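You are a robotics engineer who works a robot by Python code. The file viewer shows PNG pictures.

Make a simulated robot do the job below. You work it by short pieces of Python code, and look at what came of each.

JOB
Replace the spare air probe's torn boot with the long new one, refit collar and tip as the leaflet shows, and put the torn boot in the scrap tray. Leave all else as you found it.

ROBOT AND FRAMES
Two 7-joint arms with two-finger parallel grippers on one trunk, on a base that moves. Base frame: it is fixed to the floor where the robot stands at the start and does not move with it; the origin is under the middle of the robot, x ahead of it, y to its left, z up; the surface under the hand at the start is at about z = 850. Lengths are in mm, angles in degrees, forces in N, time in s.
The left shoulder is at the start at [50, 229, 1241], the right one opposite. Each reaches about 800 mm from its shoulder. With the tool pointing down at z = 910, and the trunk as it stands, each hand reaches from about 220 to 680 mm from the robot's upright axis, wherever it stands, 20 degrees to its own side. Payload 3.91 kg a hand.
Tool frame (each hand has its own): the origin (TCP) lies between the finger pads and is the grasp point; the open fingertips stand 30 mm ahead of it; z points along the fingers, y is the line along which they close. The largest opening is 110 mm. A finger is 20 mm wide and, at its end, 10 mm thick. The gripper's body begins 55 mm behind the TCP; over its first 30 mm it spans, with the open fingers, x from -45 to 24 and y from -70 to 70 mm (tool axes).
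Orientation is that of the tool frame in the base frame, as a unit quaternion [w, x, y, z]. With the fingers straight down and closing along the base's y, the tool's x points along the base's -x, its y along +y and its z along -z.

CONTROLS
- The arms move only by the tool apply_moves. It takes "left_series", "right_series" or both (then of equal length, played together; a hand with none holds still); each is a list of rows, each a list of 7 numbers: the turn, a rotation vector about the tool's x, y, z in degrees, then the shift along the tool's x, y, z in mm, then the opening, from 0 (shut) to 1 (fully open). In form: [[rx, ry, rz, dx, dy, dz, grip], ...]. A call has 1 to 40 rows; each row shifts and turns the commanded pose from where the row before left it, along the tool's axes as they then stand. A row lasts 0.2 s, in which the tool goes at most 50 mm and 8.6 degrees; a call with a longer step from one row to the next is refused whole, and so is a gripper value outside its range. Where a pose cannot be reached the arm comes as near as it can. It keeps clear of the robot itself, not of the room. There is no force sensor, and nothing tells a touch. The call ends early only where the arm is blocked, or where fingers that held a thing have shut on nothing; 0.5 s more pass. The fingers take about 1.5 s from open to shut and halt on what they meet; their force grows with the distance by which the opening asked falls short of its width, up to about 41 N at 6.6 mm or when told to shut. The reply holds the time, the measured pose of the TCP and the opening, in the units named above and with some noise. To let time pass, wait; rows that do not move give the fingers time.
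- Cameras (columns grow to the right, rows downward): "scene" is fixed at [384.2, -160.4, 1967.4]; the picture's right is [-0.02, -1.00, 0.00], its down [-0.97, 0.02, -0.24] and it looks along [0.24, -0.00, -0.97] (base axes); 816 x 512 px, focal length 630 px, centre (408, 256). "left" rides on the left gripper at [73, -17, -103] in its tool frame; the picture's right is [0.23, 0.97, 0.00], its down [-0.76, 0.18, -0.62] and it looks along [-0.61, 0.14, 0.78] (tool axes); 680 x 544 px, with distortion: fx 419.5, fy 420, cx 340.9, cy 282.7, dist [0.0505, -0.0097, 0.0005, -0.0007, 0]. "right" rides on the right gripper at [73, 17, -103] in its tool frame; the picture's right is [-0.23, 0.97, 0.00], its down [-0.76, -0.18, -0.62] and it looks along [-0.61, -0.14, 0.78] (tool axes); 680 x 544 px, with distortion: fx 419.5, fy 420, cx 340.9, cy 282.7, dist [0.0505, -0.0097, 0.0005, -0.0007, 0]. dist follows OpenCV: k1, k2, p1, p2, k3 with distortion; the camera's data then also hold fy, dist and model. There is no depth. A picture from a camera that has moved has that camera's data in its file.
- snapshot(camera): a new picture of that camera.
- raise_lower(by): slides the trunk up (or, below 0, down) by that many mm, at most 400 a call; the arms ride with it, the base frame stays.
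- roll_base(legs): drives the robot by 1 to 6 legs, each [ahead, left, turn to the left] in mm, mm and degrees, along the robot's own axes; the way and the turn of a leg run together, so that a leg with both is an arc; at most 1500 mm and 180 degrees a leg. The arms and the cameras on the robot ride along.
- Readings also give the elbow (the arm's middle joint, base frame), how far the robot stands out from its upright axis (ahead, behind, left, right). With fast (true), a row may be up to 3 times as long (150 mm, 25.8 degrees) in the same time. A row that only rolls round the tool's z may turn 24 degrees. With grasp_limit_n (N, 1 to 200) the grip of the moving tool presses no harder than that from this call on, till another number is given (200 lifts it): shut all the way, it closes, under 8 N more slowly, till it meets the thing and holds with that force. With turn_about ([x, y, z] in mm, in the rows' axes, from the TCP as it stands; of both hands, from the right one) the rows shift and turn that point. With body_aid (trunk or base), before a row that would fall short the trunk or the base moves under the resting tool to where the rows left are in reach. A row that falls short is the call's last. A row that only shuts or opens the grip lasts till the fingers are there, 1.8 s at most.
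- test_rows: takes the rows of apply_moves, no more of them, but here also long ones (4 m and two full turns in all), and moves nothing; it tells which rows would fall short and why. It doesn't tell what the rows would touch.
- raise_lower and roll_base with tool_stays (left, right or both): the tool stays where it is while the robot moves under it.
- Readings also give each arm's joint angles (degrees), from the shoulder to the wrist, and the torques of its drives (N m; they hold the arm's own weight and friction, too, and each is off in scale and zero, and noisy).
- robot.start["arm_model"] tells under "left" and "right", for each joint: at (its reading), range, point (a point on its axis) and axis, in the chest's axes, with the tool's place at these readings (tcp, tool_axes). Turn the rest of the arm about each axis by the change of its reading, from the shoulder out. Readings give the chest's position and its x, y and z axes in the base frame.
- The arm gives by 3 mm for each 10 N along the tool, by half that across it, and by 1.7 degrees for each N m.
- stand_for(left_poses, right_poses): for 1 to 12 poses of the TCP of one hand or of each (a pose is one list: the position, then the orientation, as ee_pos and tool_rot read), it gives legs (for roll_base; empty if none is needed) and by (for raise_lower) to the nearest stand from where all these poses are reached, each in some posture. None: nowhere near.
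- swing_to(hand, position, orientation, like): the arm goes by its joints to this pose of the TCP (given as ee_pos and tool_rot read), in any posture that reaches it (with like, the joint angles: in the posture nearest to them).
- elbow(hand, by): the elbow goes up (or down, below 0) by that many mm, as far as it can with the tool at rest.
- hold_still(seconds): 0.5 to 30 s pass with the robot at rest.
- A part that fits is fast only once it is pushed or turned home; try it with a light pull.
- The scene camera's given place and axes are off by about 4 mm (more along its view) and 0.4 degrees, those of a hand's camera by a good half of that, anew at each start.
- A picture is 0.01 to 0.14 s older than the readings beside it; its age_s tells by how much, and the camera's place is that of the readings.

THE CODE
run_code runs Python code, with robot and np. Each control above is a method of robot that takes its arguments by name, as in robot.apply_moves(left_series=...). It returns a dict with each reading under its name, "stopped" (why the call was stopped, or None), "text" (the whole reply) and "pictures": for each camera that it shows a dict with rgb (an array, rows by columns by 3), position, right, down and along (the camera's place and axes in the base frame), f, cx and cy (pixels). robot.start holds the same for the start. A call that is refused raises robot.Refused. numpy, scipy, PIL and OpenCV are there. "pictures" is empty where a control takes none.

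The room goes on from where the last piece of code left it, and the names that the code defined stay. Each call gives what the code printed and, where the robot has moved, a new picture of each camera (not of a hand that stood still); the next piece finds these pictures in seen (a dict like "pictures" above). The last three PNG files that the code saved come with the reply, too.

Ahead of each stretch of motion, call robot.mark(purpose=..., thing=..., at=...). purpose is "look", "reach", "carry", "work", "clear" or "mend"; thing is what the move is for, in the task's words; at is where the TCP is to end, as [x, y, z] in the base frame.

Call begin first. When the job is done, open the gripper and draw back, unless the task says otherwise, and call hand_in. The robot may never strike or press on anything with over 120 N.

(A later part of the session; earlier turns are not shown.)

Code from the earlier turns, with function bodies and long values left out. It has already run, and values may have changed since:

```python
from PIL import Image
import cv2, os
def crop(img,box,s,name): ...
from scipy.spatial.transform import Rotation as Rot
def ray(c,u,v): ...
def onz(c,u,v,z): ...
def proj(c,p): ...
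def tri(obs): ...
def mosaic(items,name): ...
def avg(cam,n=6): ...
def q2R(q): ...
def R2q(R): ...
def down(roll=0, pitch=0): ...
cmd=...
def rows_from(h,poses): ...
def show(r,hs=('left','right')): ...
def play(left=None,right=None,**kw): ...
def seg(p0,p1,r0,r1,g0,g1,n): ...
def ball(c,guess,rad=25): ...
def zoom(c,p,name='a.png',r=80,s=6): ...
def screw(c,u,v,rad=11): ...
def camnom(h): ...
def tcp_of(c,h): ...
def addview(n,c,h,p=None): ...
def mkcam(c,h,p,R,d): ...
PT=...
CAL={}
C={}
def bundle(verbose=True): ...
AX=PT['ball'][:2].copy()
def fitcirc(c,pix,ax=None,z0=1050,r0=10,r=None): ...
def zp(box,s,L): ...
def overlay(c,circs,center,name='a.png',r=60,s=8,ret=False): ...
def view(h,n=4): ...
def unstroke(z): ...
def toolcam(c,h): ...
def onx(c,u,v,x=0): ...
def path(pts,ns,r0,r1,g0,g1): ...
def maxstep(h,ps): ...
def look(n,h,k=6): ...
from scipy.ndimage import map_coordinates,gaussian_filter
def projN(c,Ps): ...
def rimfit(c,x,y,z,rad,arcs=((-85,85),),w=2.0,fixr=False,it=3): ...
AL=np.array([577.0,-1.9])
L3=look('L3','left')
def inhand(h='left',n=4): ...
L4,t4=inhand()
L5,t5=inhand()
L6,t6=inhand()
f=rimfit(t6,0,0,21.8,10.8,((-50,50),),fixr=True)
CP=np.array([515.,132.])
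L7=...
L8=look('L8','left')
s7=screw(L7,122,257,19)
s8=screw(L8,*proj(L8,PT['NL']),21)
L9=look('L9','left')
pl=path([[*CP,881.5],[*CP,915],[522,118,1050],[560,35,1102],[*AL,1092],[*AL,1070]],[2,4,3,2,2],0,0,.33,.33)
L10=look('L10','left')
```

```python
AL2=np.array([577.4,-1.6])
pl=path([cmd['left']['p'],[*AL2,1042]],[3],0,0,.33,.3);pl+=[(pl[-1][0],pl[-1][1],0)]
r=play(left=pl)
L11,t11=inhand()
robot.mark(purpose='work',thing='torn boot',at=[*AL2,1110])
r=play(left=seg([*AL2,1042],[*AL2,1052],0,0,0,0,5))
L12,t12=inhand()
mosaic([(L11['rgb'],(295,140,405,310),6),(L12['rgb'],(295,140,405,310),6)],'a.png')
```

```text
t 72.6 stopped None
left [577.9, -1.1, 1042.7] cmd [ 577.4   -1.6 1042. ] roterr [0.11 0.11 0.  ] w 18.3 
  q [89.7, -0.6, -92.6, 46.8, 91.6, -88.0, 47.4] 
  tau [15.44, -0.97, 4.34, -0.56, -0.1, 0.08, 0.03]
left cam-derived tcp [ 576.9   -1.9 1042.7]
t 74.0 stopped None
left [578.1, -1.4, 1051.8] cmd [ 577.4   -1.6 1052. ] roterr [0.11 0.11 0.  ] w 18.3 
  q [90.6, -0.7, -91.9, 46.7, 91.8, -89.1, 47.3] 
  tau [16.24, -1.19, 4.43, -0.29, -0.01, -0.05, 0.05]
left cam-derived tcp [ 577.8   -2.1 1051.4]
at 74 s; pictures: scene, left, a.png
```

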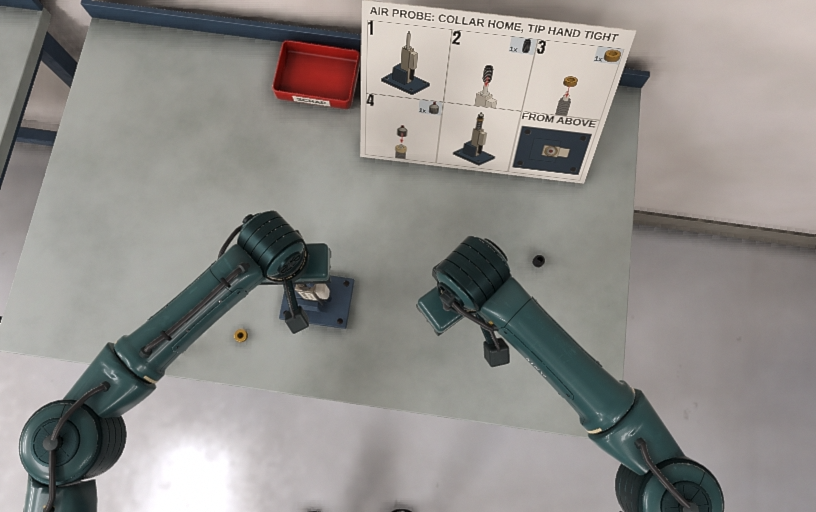

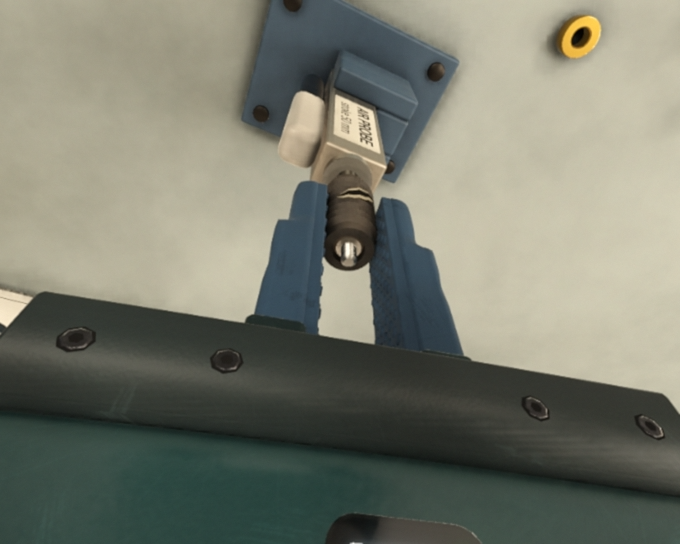

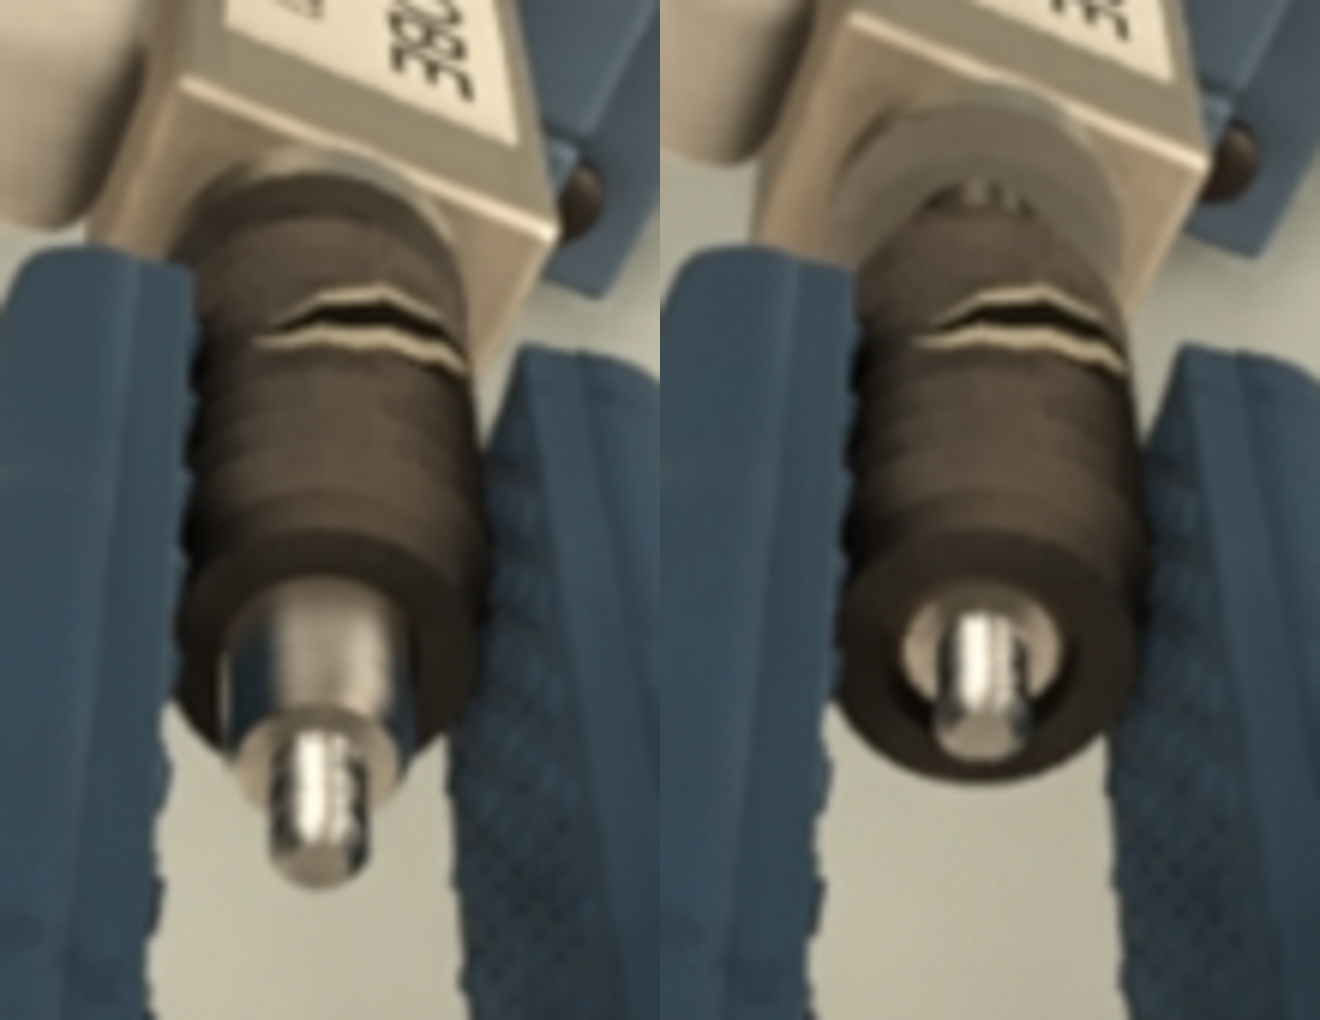

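```python
print(rimfit(t12,0,0,8,8,((-45,45),)))
r=play(left=seg([*AL2,1052],[*AL2,1090],0,0,0,0,9)+seg([*AL2,1090],[*AL2,1111],0,0,0,0,8))
L13,t13=inhand();print(rimfit(t13,0,0,8,8,((-45,45),)))
mosaic([(L12['rgb'],(295,100,405,290),6),(L13['rgb'],(295,100,405,290),6)],'a.png')
```

```text
(array([-0.92, -0.06,  8.37]), 0.017)
t 77.7 stopped None
left [579.2, -0.7, 1110.6] cmd [ 577.4   -1.6 1111. ] roterr [0.11 0.11 0.  ] w 18.3 
  q [95.5, -1.3, -88.6, 45.1, 93.0, -94.9, 46.6] 
  tau [16.1, -0.75, 4.56, -0.72, -0.02, -0.05, 0.07]
left cam-derived tcp [ 577.8   -2.6 1109.7]
(array([-0.91, -0.07,  8.39]), 0.009)
at 78 s; pictures: scene, left, a.png
```

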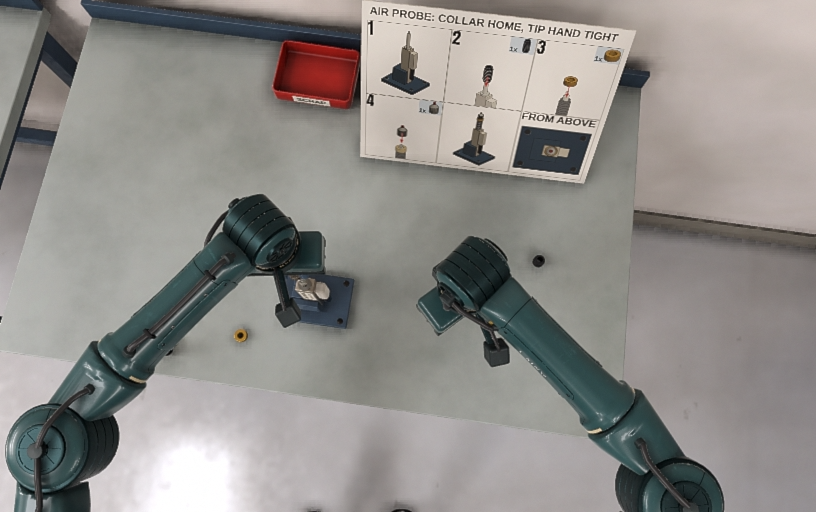

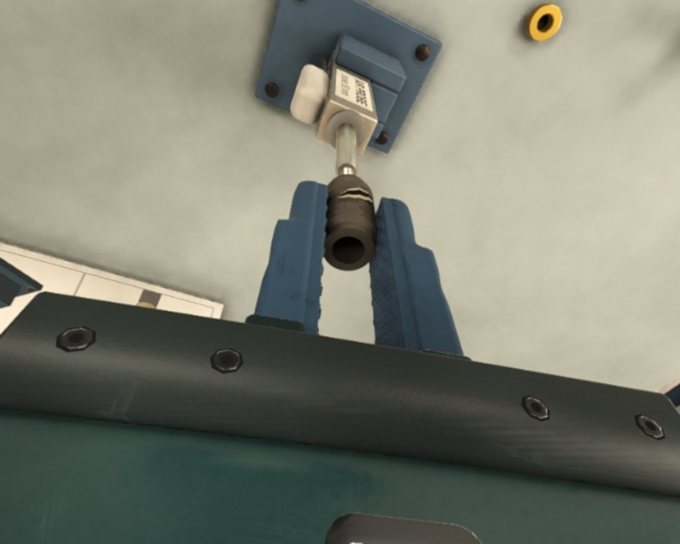

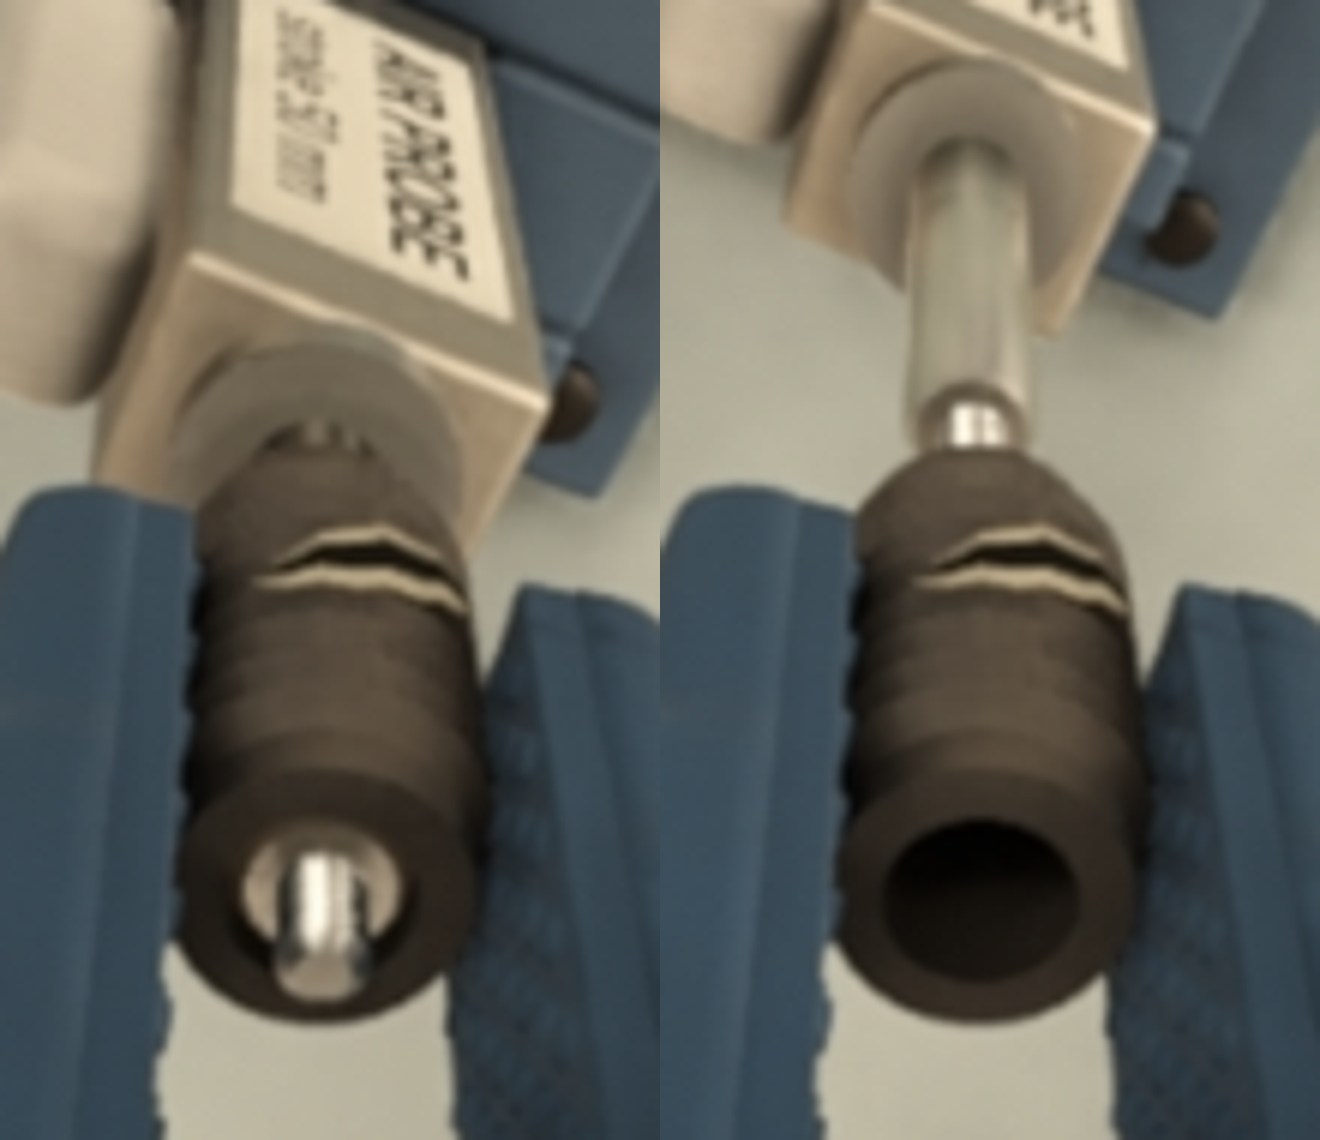

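```python
print('hole',rimfit(t13,-.9,0,8,5.3,((-180,175),),w=1))
print('bottom (neck)',onx(t13,348.7,174,7.4),'(rib)',onx(t13,348.7,174,8.9))
print('gland top',fitcirc(L13,zp((295,100),6,[(848-660,175),(1080-660,185),(972-660,72)]),ax=AL2+[.9,0],z0=992))
print('rod foot',fitcirc(L13,zp((295,100),6,[(972-660,135),(910-660,185),(1025-660,185)]),ax=AL2+[.9,0],z0=992,r0=5))
print('new boot bottom',[onz(C['R2'],164.5,260.3,850),onz(C['R3'],552.5,252.3,850)])
a=overlay(C['R3'],[(494.1,260.7,888.4,8.3),(494.1,260.7,850.3,8.3)],[494,261,870],r=30,s=12,ret=True)
b=overlay(C['L0'],[(494.1,260.7,888.4,8.3),(494.1,260.7,850.3,8.3)],[494,261,870],r=30,s=12,ret=True)
Image.fromarray(np.hstack([a,b])).save('a.png')
overlay(t13,[(-.9,0,8,8.35),(-.9,0,46,8.35)],[0,0,28],'b.png')
```

```text
hole (array([-0.96, -0.04,  5.37]), 0.034)
bottom (neck) [ 7.4        -1.28874893 47.95736344] (rib) [ 8.9        -1.70386586 44.48035578]
gland top [990.    10.38]
rod foot [990.38   5.19]
new boot bottom [array([500.71845655, 255.47284121, 850.        ]), array([491.66532656, 252.57505308, 850.        ])]
box 530 241 12
box 397 220 12
box 287 156 8
at 78 s; pictures: a.png, b.png
```

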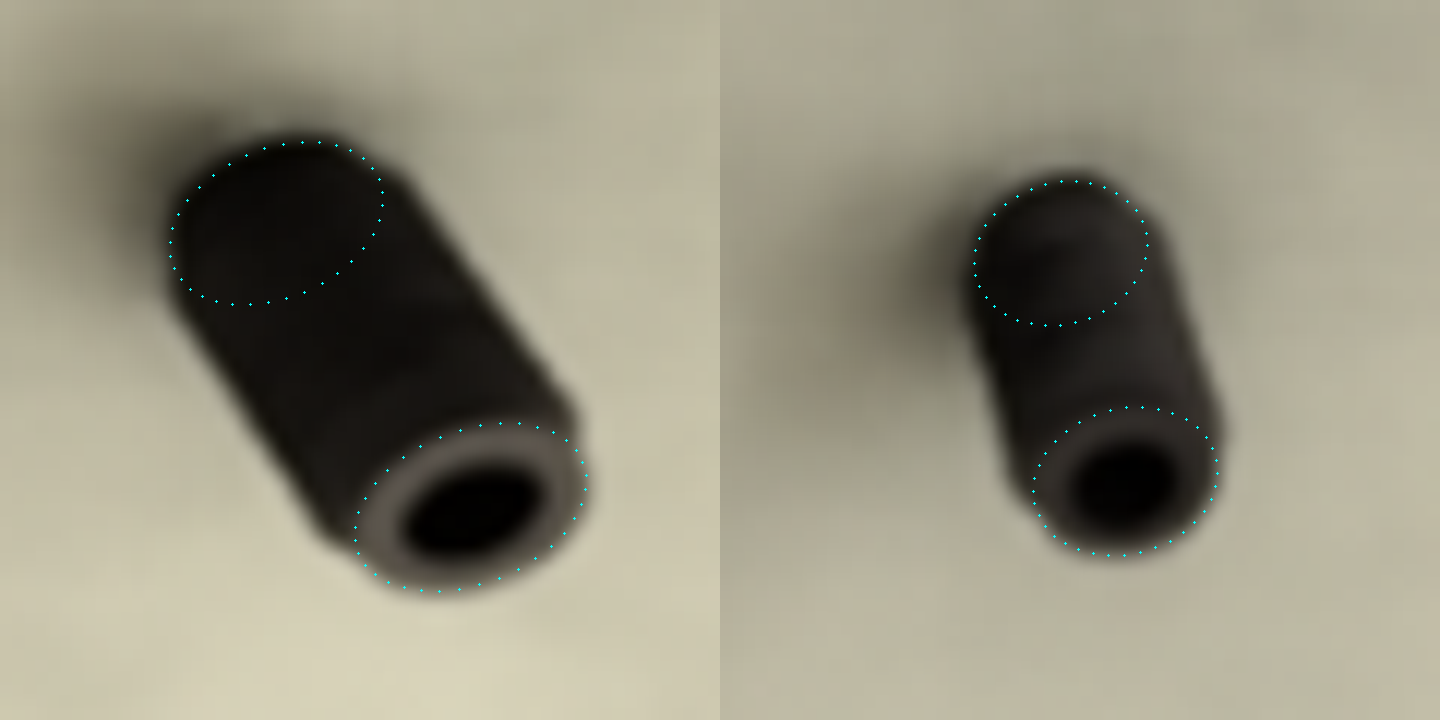

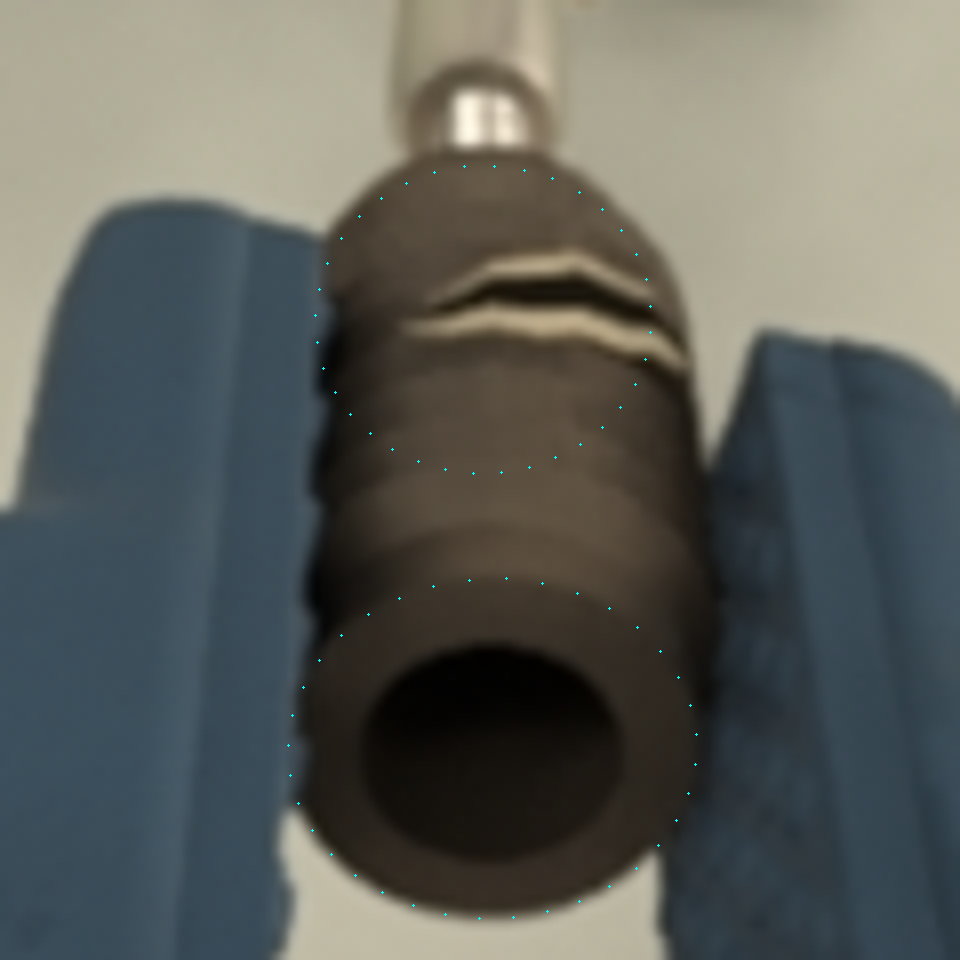

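```python
TP=np.array([570.,200.])
robot.mark(purpose='carry',thing='torn boot',at=[*TP,897.5])
pl=path([[*AL2,1111],[576,50,1112],[571,185,1010],[*TP,910],[*TP,897.5]],[3,5,4,3],0,0,0,0);print(maxstep('left',pl))
r=play(left=pl)
L14,t14=inhand();print(rimfit(t14,0,0,8,8,((-45,45),)))
mosaic([(L13['rgb'],(295,140,405,290),6),(L14['rgb'],(295,140,405,290),6)],'a.png')
```

```text
(np.float64(41.7), np.float64(0.0))
t 81.0 stopped None
left [568.8, 199.2, 897.8] cmd [570.  200.  897.5] roterr [0.11 0.11 0.  ] w 18.3 
  q [77.2, 27.3, -97.3, 62.2, 85.9, -73.2, 36.3] 
  tau [13.61, -0.54, 4.86, 0.12, -0.06, 0.11, 0.0]
left cam-derived tcp [570.  200.2 896.8]
(array([-0.89, -0.09,  8.43]), 0.014)
at 81 s; pictures: scene, left, a.png
```

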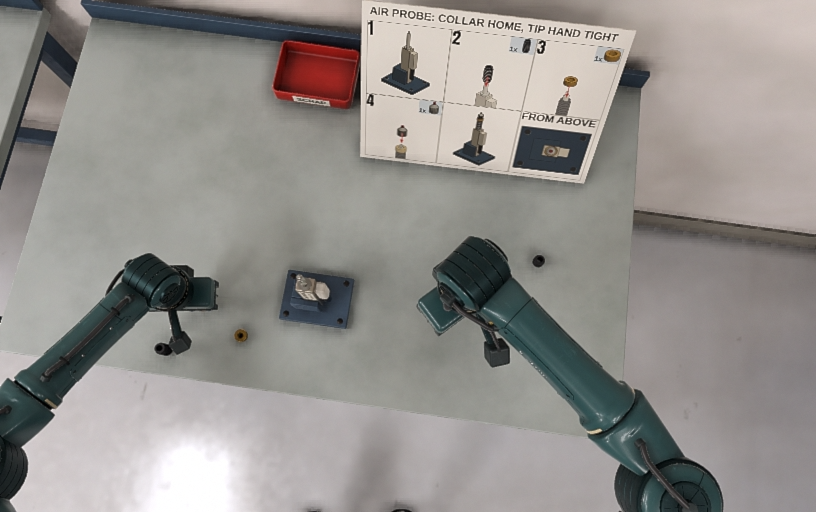

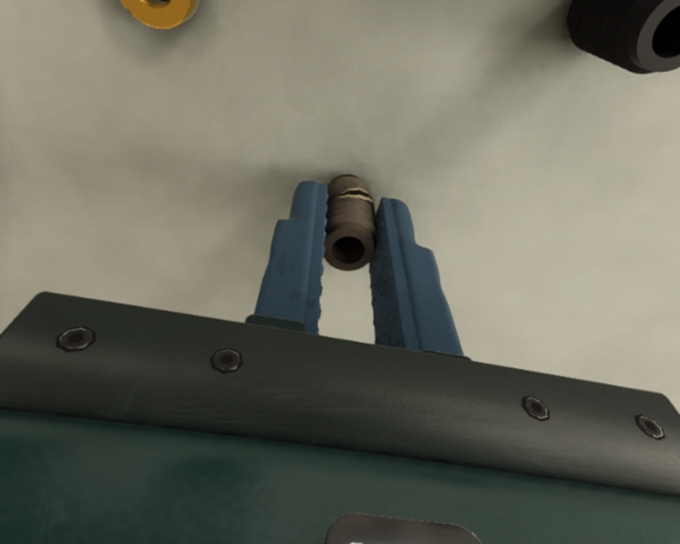

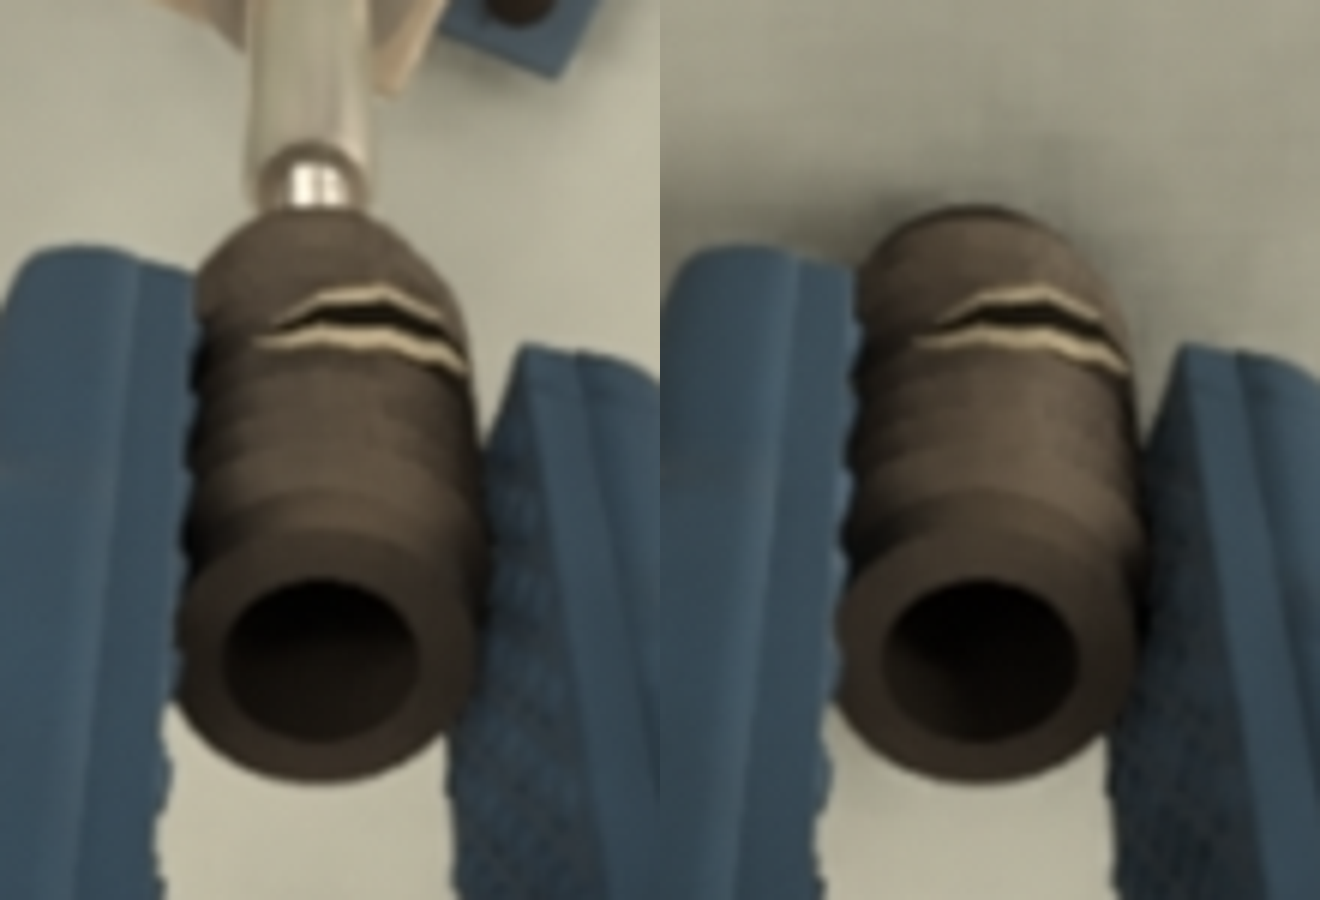

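```python
robot.mark(purpose='clear',thing='torn boot',at=[*TP,930])
r=play(left=[([*TP,897.5],down(0),.33)])
L15,t15=inhand();print(rimfit(t15,0,0,8,8.4,((-60,60),)))
NB=np.array([494.1,260.9])
robot.mark(purpose='reach',thing='long new boot',at=[*NB,897.5])
pl=path([[*TP,897.5],[*TP,928],[530,232,942],[*NB,928]],[2,2,3],0,0,.33,.33);print(maxstep('left',pl))
r=play(left=pl)
L16=look('L16','left');print(rimfit(L16,*NB,889.5,8.4,((-60,60),)),rimfit(L16,*NB,889.5,5.37,((-180,175),),w=1.5))
overlay(L16,[(*NB,889.5,8.4),(*NB,850.3,8.4)],[*NB,872])
```

```text
t 81.8 stopped None
left [569.8, 200.8, 896.3] cmd [570.  200.  897.5] roterr [0.11 0.11 0.  ] w 35.8 
  q [77.1, 27.3, -97.3, 62.2, 85.8, -73.2, 36.3] 
  tau [15.4, -0.23, 5.17, 0.39, -0.04, 0.03, 0.1]
left cam-derived tcp [569.6 200.4 895.6]
(array([-1.8 ,  0.14,  8.54]), 0.018)
(np.float64(30.8), np.float64(0.0))
t 83.7 stopped None
left [493.5, 260.5, 927.5] cmd [494.1 260.9 928. ] roterr [0.11 0.   0.  ] w 35.8 
  q [80.4, 47.6, -98.5, 89.6, 83.4, -74.5, 43.4] 
  tau [12.28, 0.63, 5.88, 0.62, -0.11, 0.06, 0.05]
L16 cam-derived [493.8 260.4 928.2]
(array([495.58, 259.92,   8.44]), 0.029) (array([495.7 , 259.93,   5.35]), 0.018)
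box 287 122 8
at 84 s; pictures: scene, left, a.png
```

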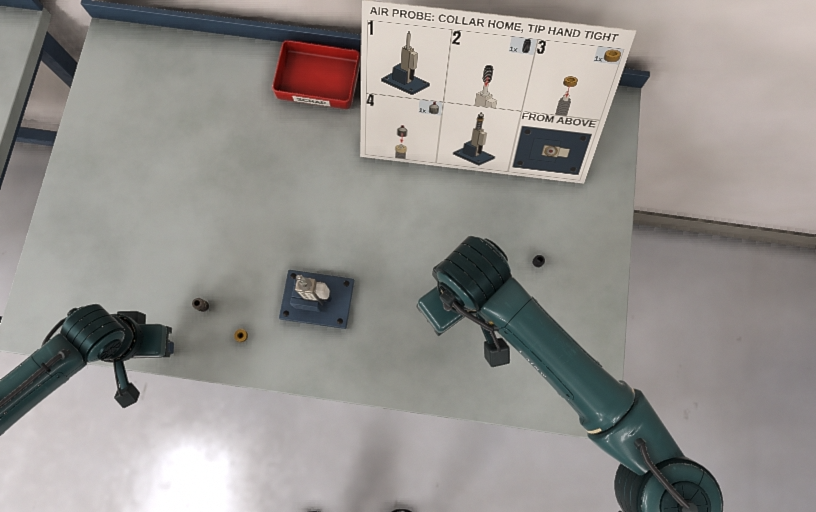

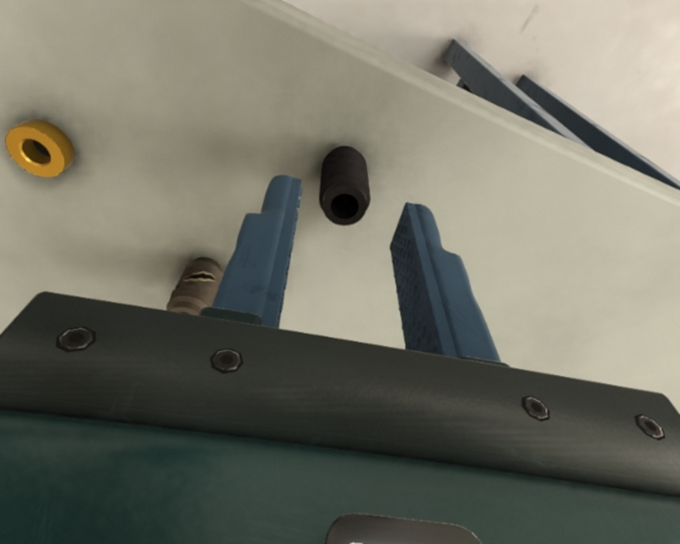

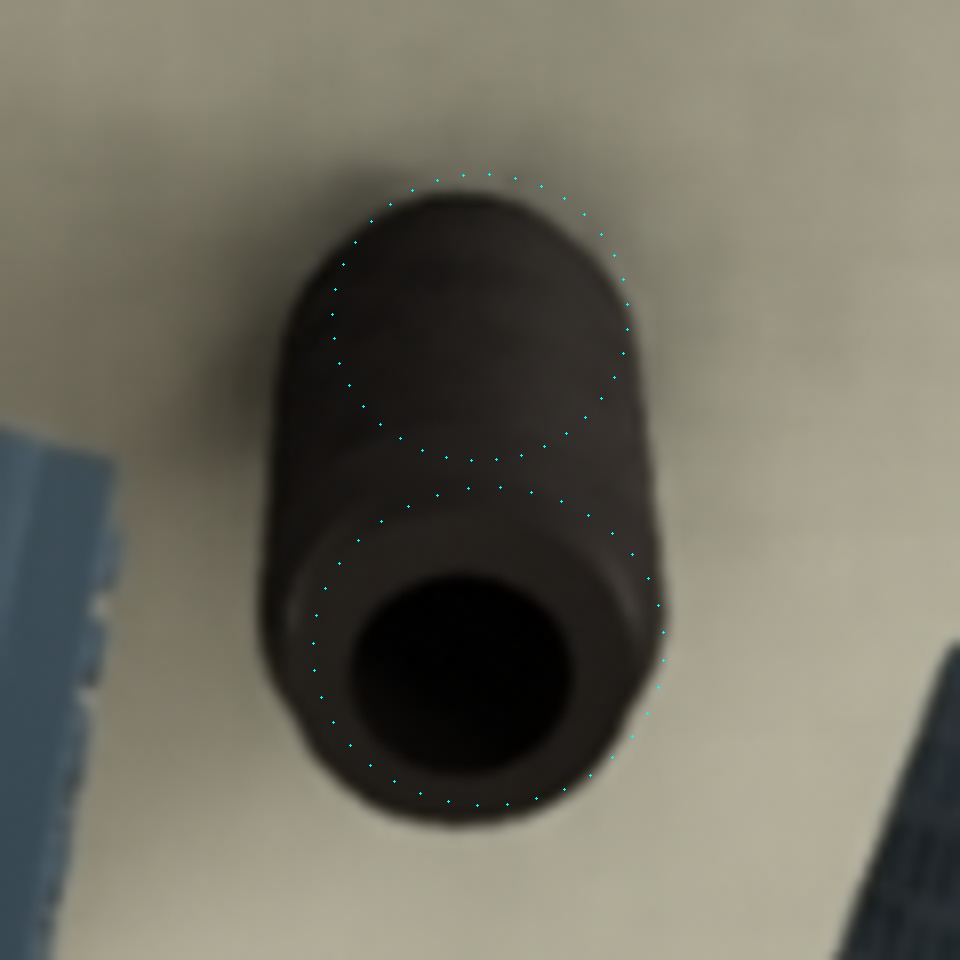

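```python
NB=np.array([495.0,260.0])
r=play(left=path([cmd['left']['p'],[*NB,898.6]],[3],0,0,.33,.28))
L17,t17=inhand();print(rimfit(t17,0,0,8,8.4,((-60,60),)),rimfit(t17,-.9,0,8,5.37,((-180,175),),w=1.5))
```

```text
t 84.8 stopped None
left [494.4, 259.5, 898.7] cmd [495.  260.  898.6] roterr [0.11 0.11 0.  ] w 30.4 
  q [77.1, 45.9, -99.0, 86.6, 81.8, -71.5, 42.7] 
  tau [13.32, 0.4, 6.14, 1.07, -0.04, 0.03, 0.11]
left cam-derived tcp [493.7 259.9 898.5]
(array([ 0.31, -0.5 ,  8.41]), 0.017) (array([-1.29,  0.41,  6.8 ]), 0.355)
at 85 s; pictures: scene, left
```

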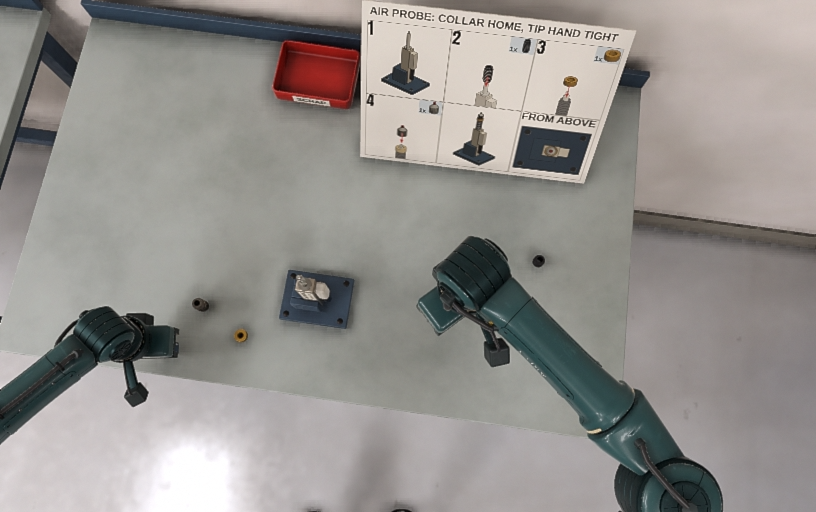

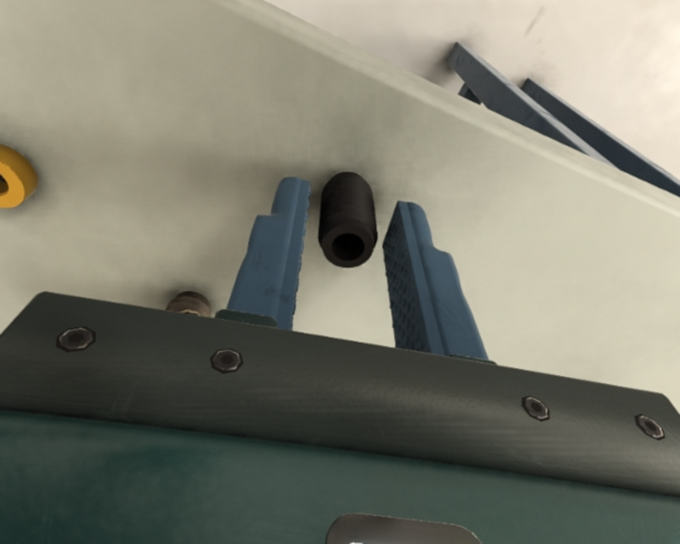

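```python
r=play(left=[([*NB,898.6],down(0),0)])
L18,t18=inhand();f=rimfit(t18,0,0,8,8.4,((-45,45),),fixr=True);print(f)
robot.mark(purpose='carry',thing='long new boot',at=[578.2,-1.5,1042])
AL3=np.array([578.2,-1.5])
pl=path([[*NB,898.6],[*NB,925],[520,185,1075],[570,30,1122],[*AL3,1110]],[2,5,5,3],0,0,0,0);print(maxstep('left',pl))
r=play(left=pl)
L19,t19=inhand(n=8);print(rimfit(t19,0,0,8,8.4,((-45,45),),fixr=True))
mosaic([(L13['rgb'],(305,100,395,280),7),(L19['rgb'],(305,100,395,280),7)],'a.png')
```

```text
t 85.4 stopped None
left [494.5, 259.5, 898.8] cmd [495.  260.  898.6] roterr [0.11 0.11 0.  ] w 18.0 
  q [77.1, 45.9, -99.0, 86.6, 81.8, -71.5, 42.7] 
  tau [12.48, 0.25, 5.92, 0.69, -0.07, 0.01, 0.05]
left cam-derived tcp [493.8 259.9 898.6]
(array([ 0.47, -0.24,  8.4 ]), 0.019)
(np.float64(41.1), np.float64(0.0))
t 88.8 stopped None
left [578.3, -2.2, 1110.1] cmd [ 578.2   -1.5 1110. ] roterr [0.11 0.11 0.  ] w 18.0 
  q [95.8, -1.7, -89.1, 44.4, 93.7, -94.8, 46.2] 
  tau [16.11, 0.46, 4.51, -0.07, -0.1, -0.04, 0.09]
left cam-derived tcp [ 578.7   -2.5 1109.1]
(array([ 0.47, -0.24,  8.4 ]), 0.014)
at 89 s; pictures: scene, left, a.png
```

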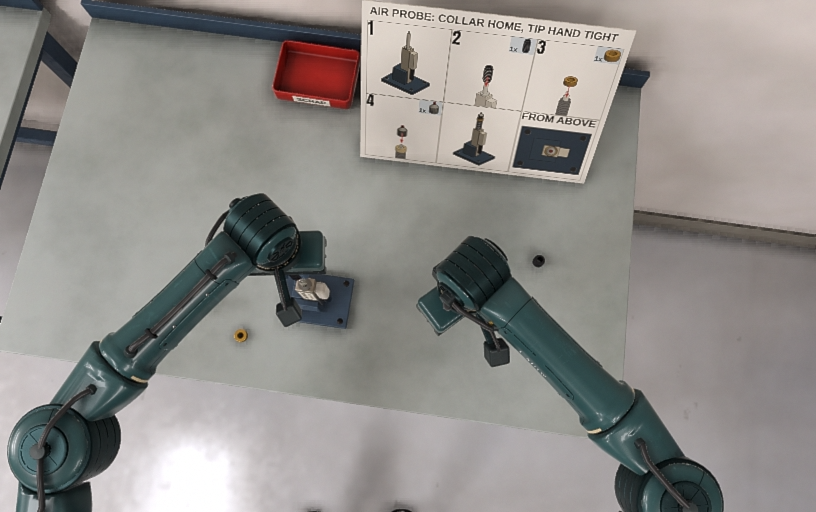

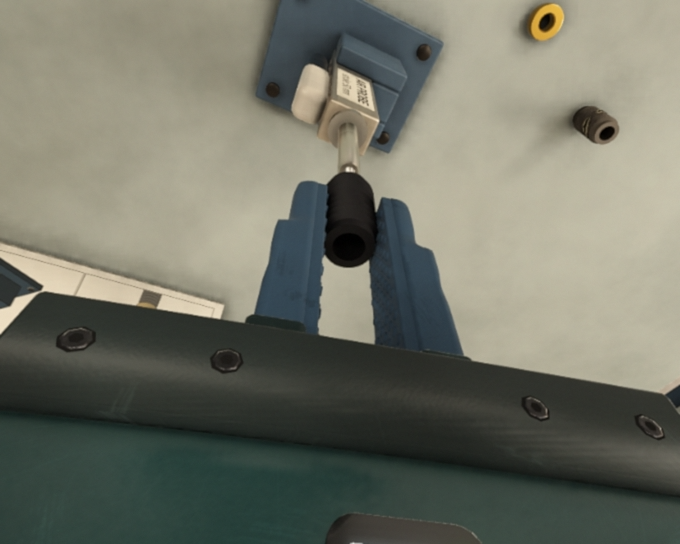

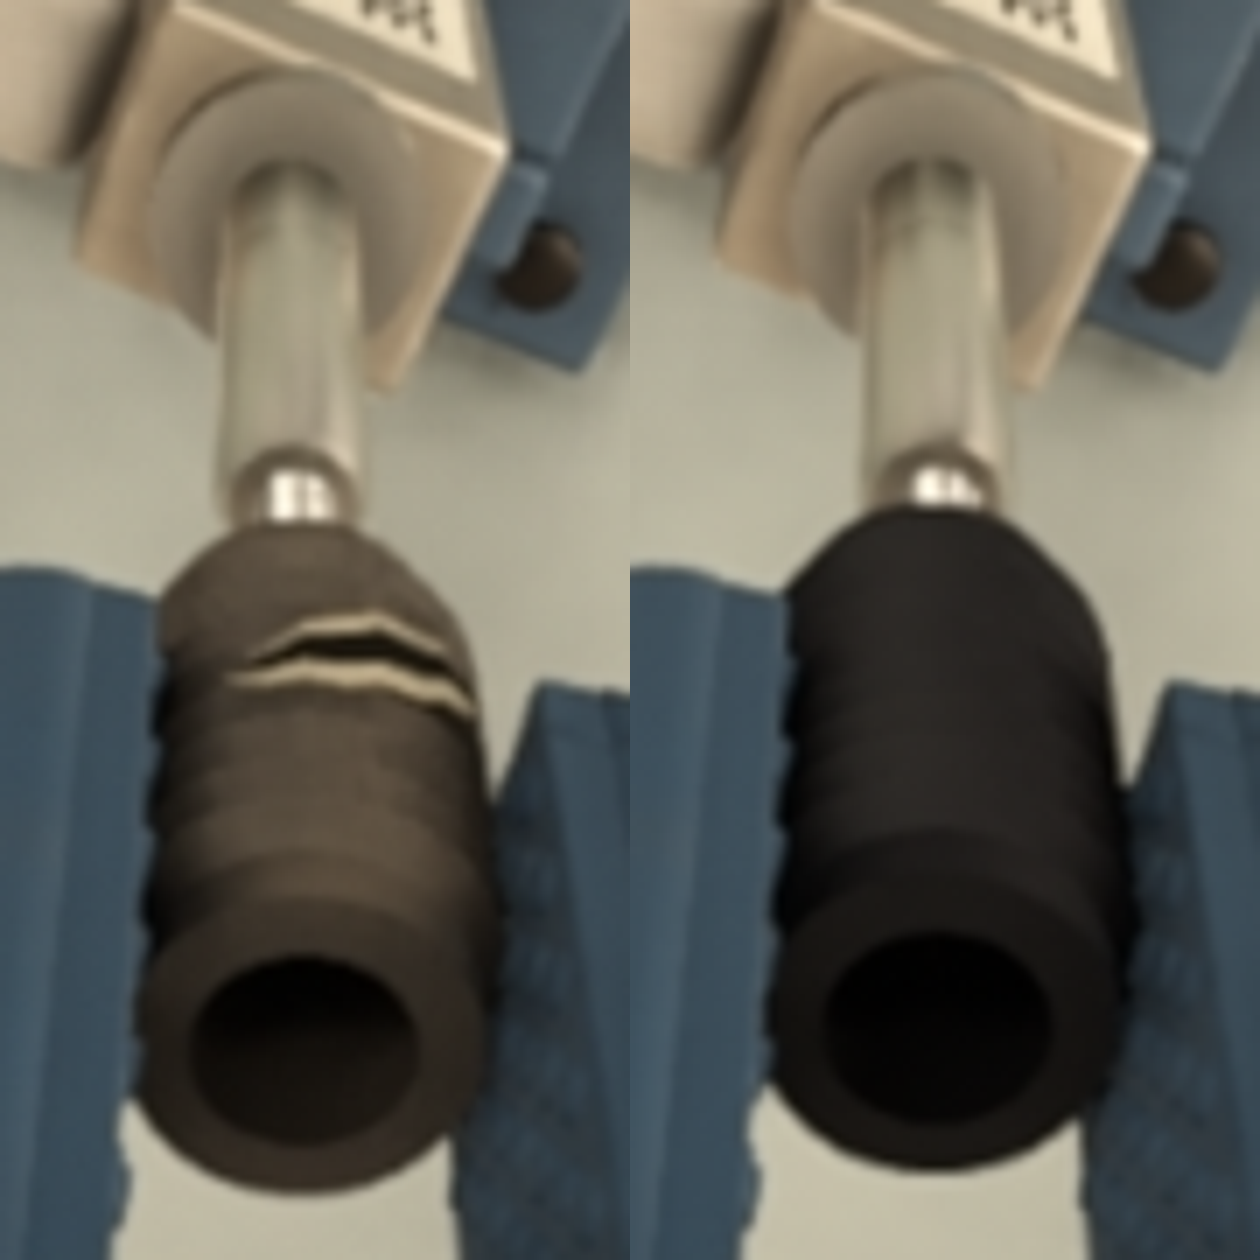

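```python
AL3=np.array([578.3,-0.9])
r=play(left=path([cmd['left']['p'],[*AL3,1096]],[3],0,0,0,0))
L20,t20=inhand(n=8)
def corner(c,tmpl=None):
    pass
def rodline(t,zs):
    im=gaussian_filter(t['rgb'].astype(float),(.5,.5,0));out=[]
    ys=np.linspace(-8,8,161);acc=0
    for z in zs:
        uv=projN(t,np.stack([.25*ys,.968*ys,z+0*ys],1))
        acc=acc+np.stack([map_coordinates(im[...,j],[uv[:,1],uv[:,0]],order=1) for j in range(3)],1)
    g=np.linalg.norm(np.gradient(acc,axis=0),axis=1)
    l=ys[10:50][g[10:50].argmax()];r_=ys[118:150][g[118:150].argmax()];return round(l,2),round(r_,2),round((l+r_)/2,2)
a=overlay(t20,[(0,0,1096-990.3,10.4),(0,0,1096-990.3,5.1),(0,0,1096-1040,5.1),(0,0,48.5,8.4)],[0,0,65],r=45,s=10,ret=True)
b=overlay(t13,[(0,0,1111-990.3,10.4),(0,0,1111-990.3,5.1),(0,0,1111-1040,5.1),(0,0,47,8.4)],[0,0,75],r=45,s=10,ret=True)
Image.fromarray(np.hstack([a,b])).save('a.png')
```

```text
t 89.7 stopped None
left [578.3, -1.6, 1096.4] cmd [ 5.783e+02 -9.000e-01  1.096e+03] roterr [0.   0.23 0.  ] w 18.0 
  q [94.5, -1.1, -89.4, 45.5, 92.9, -93.7, 46.7] 
  tau [15.66, 0.1, 4.32, 0.01, -0.07, 0.14, 0.11]
left cam-derived tcp [ 578.5   -1.2 1095.3]
box 301 128 10
box 301 119 10
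at 90 s; pictures: scene, left, a.png
```

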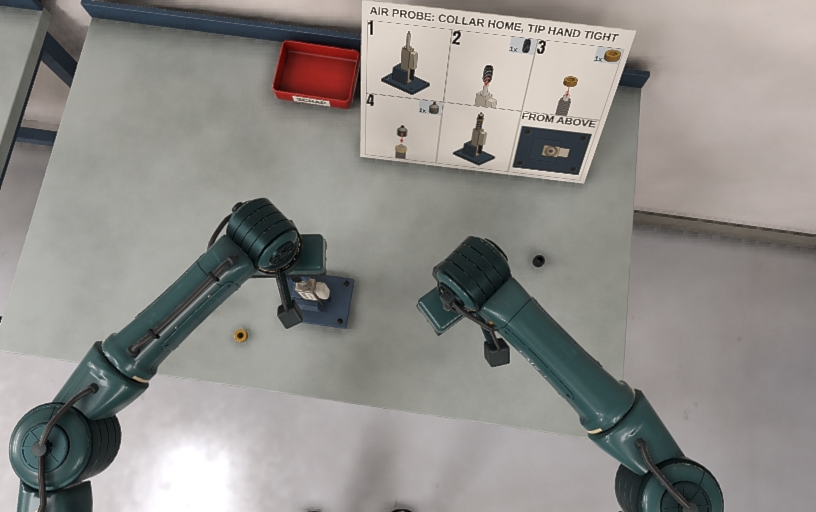

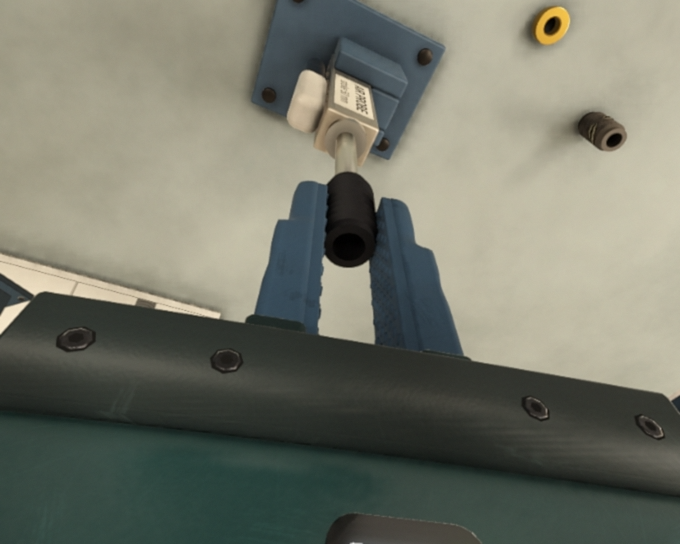

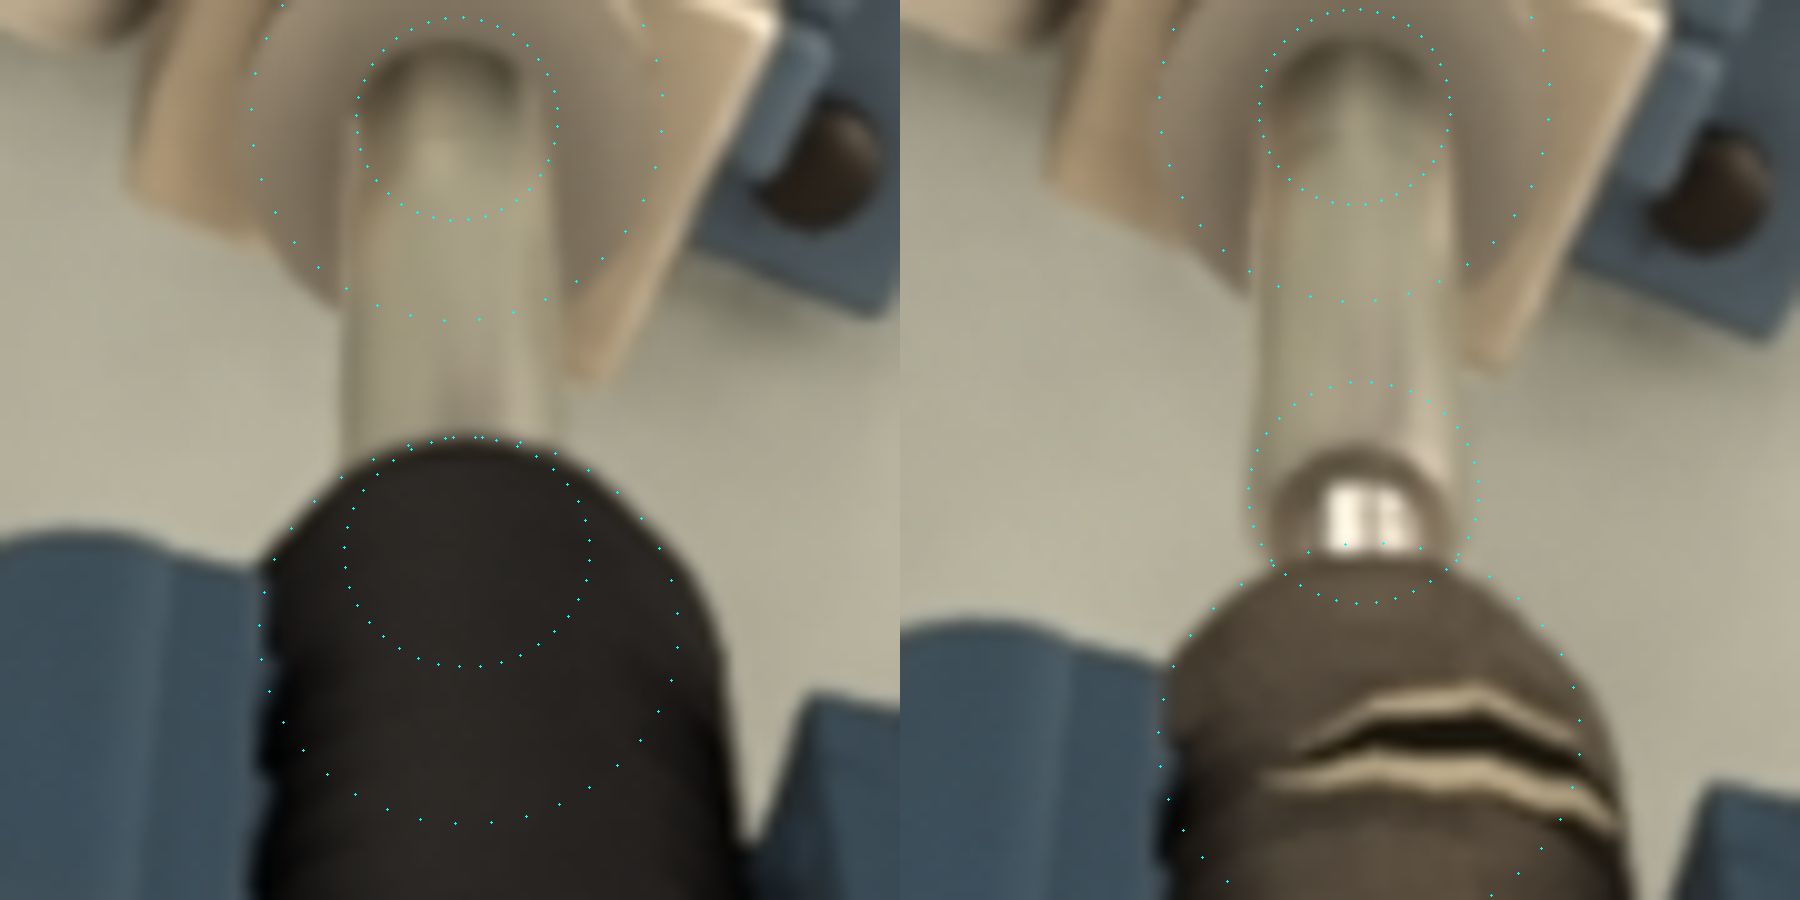

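```python
CN=onz(L13,305+503/7-.5,100+148/7-.5,988.);print(CN)
def ortho(c,ctr,h=6,st=.1):
    g=np.arange(-h,h+1e-6,st);X,Y=np.meshgrid(g,g,indexing='ij')
    uv=projN(c,np.stack([X.ravel()+ctr[0],Y.ravel()+ctr[1],0*X.ravel()+ctr[2]],1))
    return map_coordinates(c['rgb'].astype(np.float32)[...,0],[uv[:,1],uv[:,0]],order=3).reshape(X.shape)
tm=ortho(L12,CN+[-.5,-1,0],2.5)
def handoff(c):
    m=cv2.matchTemplate(ortho(c,CN+[-.5,-1,0],6),tm,cv2.TM_CCOEFF_NORMED);i,j=np.unravel_index(m.argmax(),m.shape)
    d=np.array([i-35,j-35])*.1
    p0,M=camnom('left');R=Rot.from_matrix(np.stack([c['right'],c['down'],c['along']],1)@(Rot.from_rotvec(np.radians(CAL['left'][3:])).as_matrix()@M).T)
    p=c['position']-R.apply(p0+CAL['left'][:3])
    return (p+R.apply([0,0,35]))[:2].round(2)-d,round(float(m.max()),3),round(p[2],1)
for n,c in dict(L3=L3,L4=L4,L5=L5,L6=L6,L10=L10,L11=L11,L12=L12,L13=L13,L19=L19,L20=L20).items():print(n,handoff(c))
```

```text
[569.63663918  13.12020531 988.        ]
L3 (array([577.1 ,  -2.27]), 0.982, np.float64(1065.5))
L4 (array([576.49,  -1.72]), 0.981, np.float64(1065.5))
L5 (array([576.72,  -1.89]), 0.952, np.float64(1073.5))
L6 (array([576.9 ,  -1.97]), 0.972, np.float64(1093.0))
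L10 (array([576.04,  -2.86]), 0.972, np.float64(1070.0))
L11 (array([576.78,  -1.61]), 0.978, np.float64(1042.0))
L12 (array([577.37,  -1.6 ]), 1.0, np.float64(1052.0))
L13 (array([577.77,  -1.55]), 0.982, np.float64(1111.0))
L19 (array([578.32,  -2.31]), 0.979, np.float64(1110.0))
L20 (array([577.74,  -1.2 ]), 0.975, np.float64(1096.0))
at 90 s; pictures: none, as the robot has not moved
```

```python
AL3=np.array([578.6,-1.15])
robot.mark(purpose='work',thing='long new boot',at=[*AL3,1040])
r=play(left=[([*AL3,1094],down(0),0)]+seg([*AL3,1094],[*AL3,1084],0,0,0,0,5))
L21,t21=inhand();print(rimfit(t21,0,0,8,8.4,((-45,45),),fixr=True),handoff(L21))
mosaic([(L20['rgb'],(305,100,395,280),6),(L21['rgb'],(305,100,395,280),6)],'a.png')
```

```text
t 91.2 stopped None
left [577.7, -1.5, 1083.8] cmd [ 578.6   -1.2 1084. ] roterr [0.11 0.11 0.11] w 18.0 
  q [94.2, -0.8, -91.6, 46.1, 94.3, -91.7, 46.9] 
  tau [15.41, 0.41, 4.38, -0.14, -0.16, -0.07, 0.1]
left cam-derived tcp [ 577.3   -1.8 1083.6]
(array([ 0.47, -0.24,  8.4 ]), 0.017) (array([577.83,  -0.94]), 0.959, np.float64(1084.0))
at 91 s; pictures: scene, left, a.png
```

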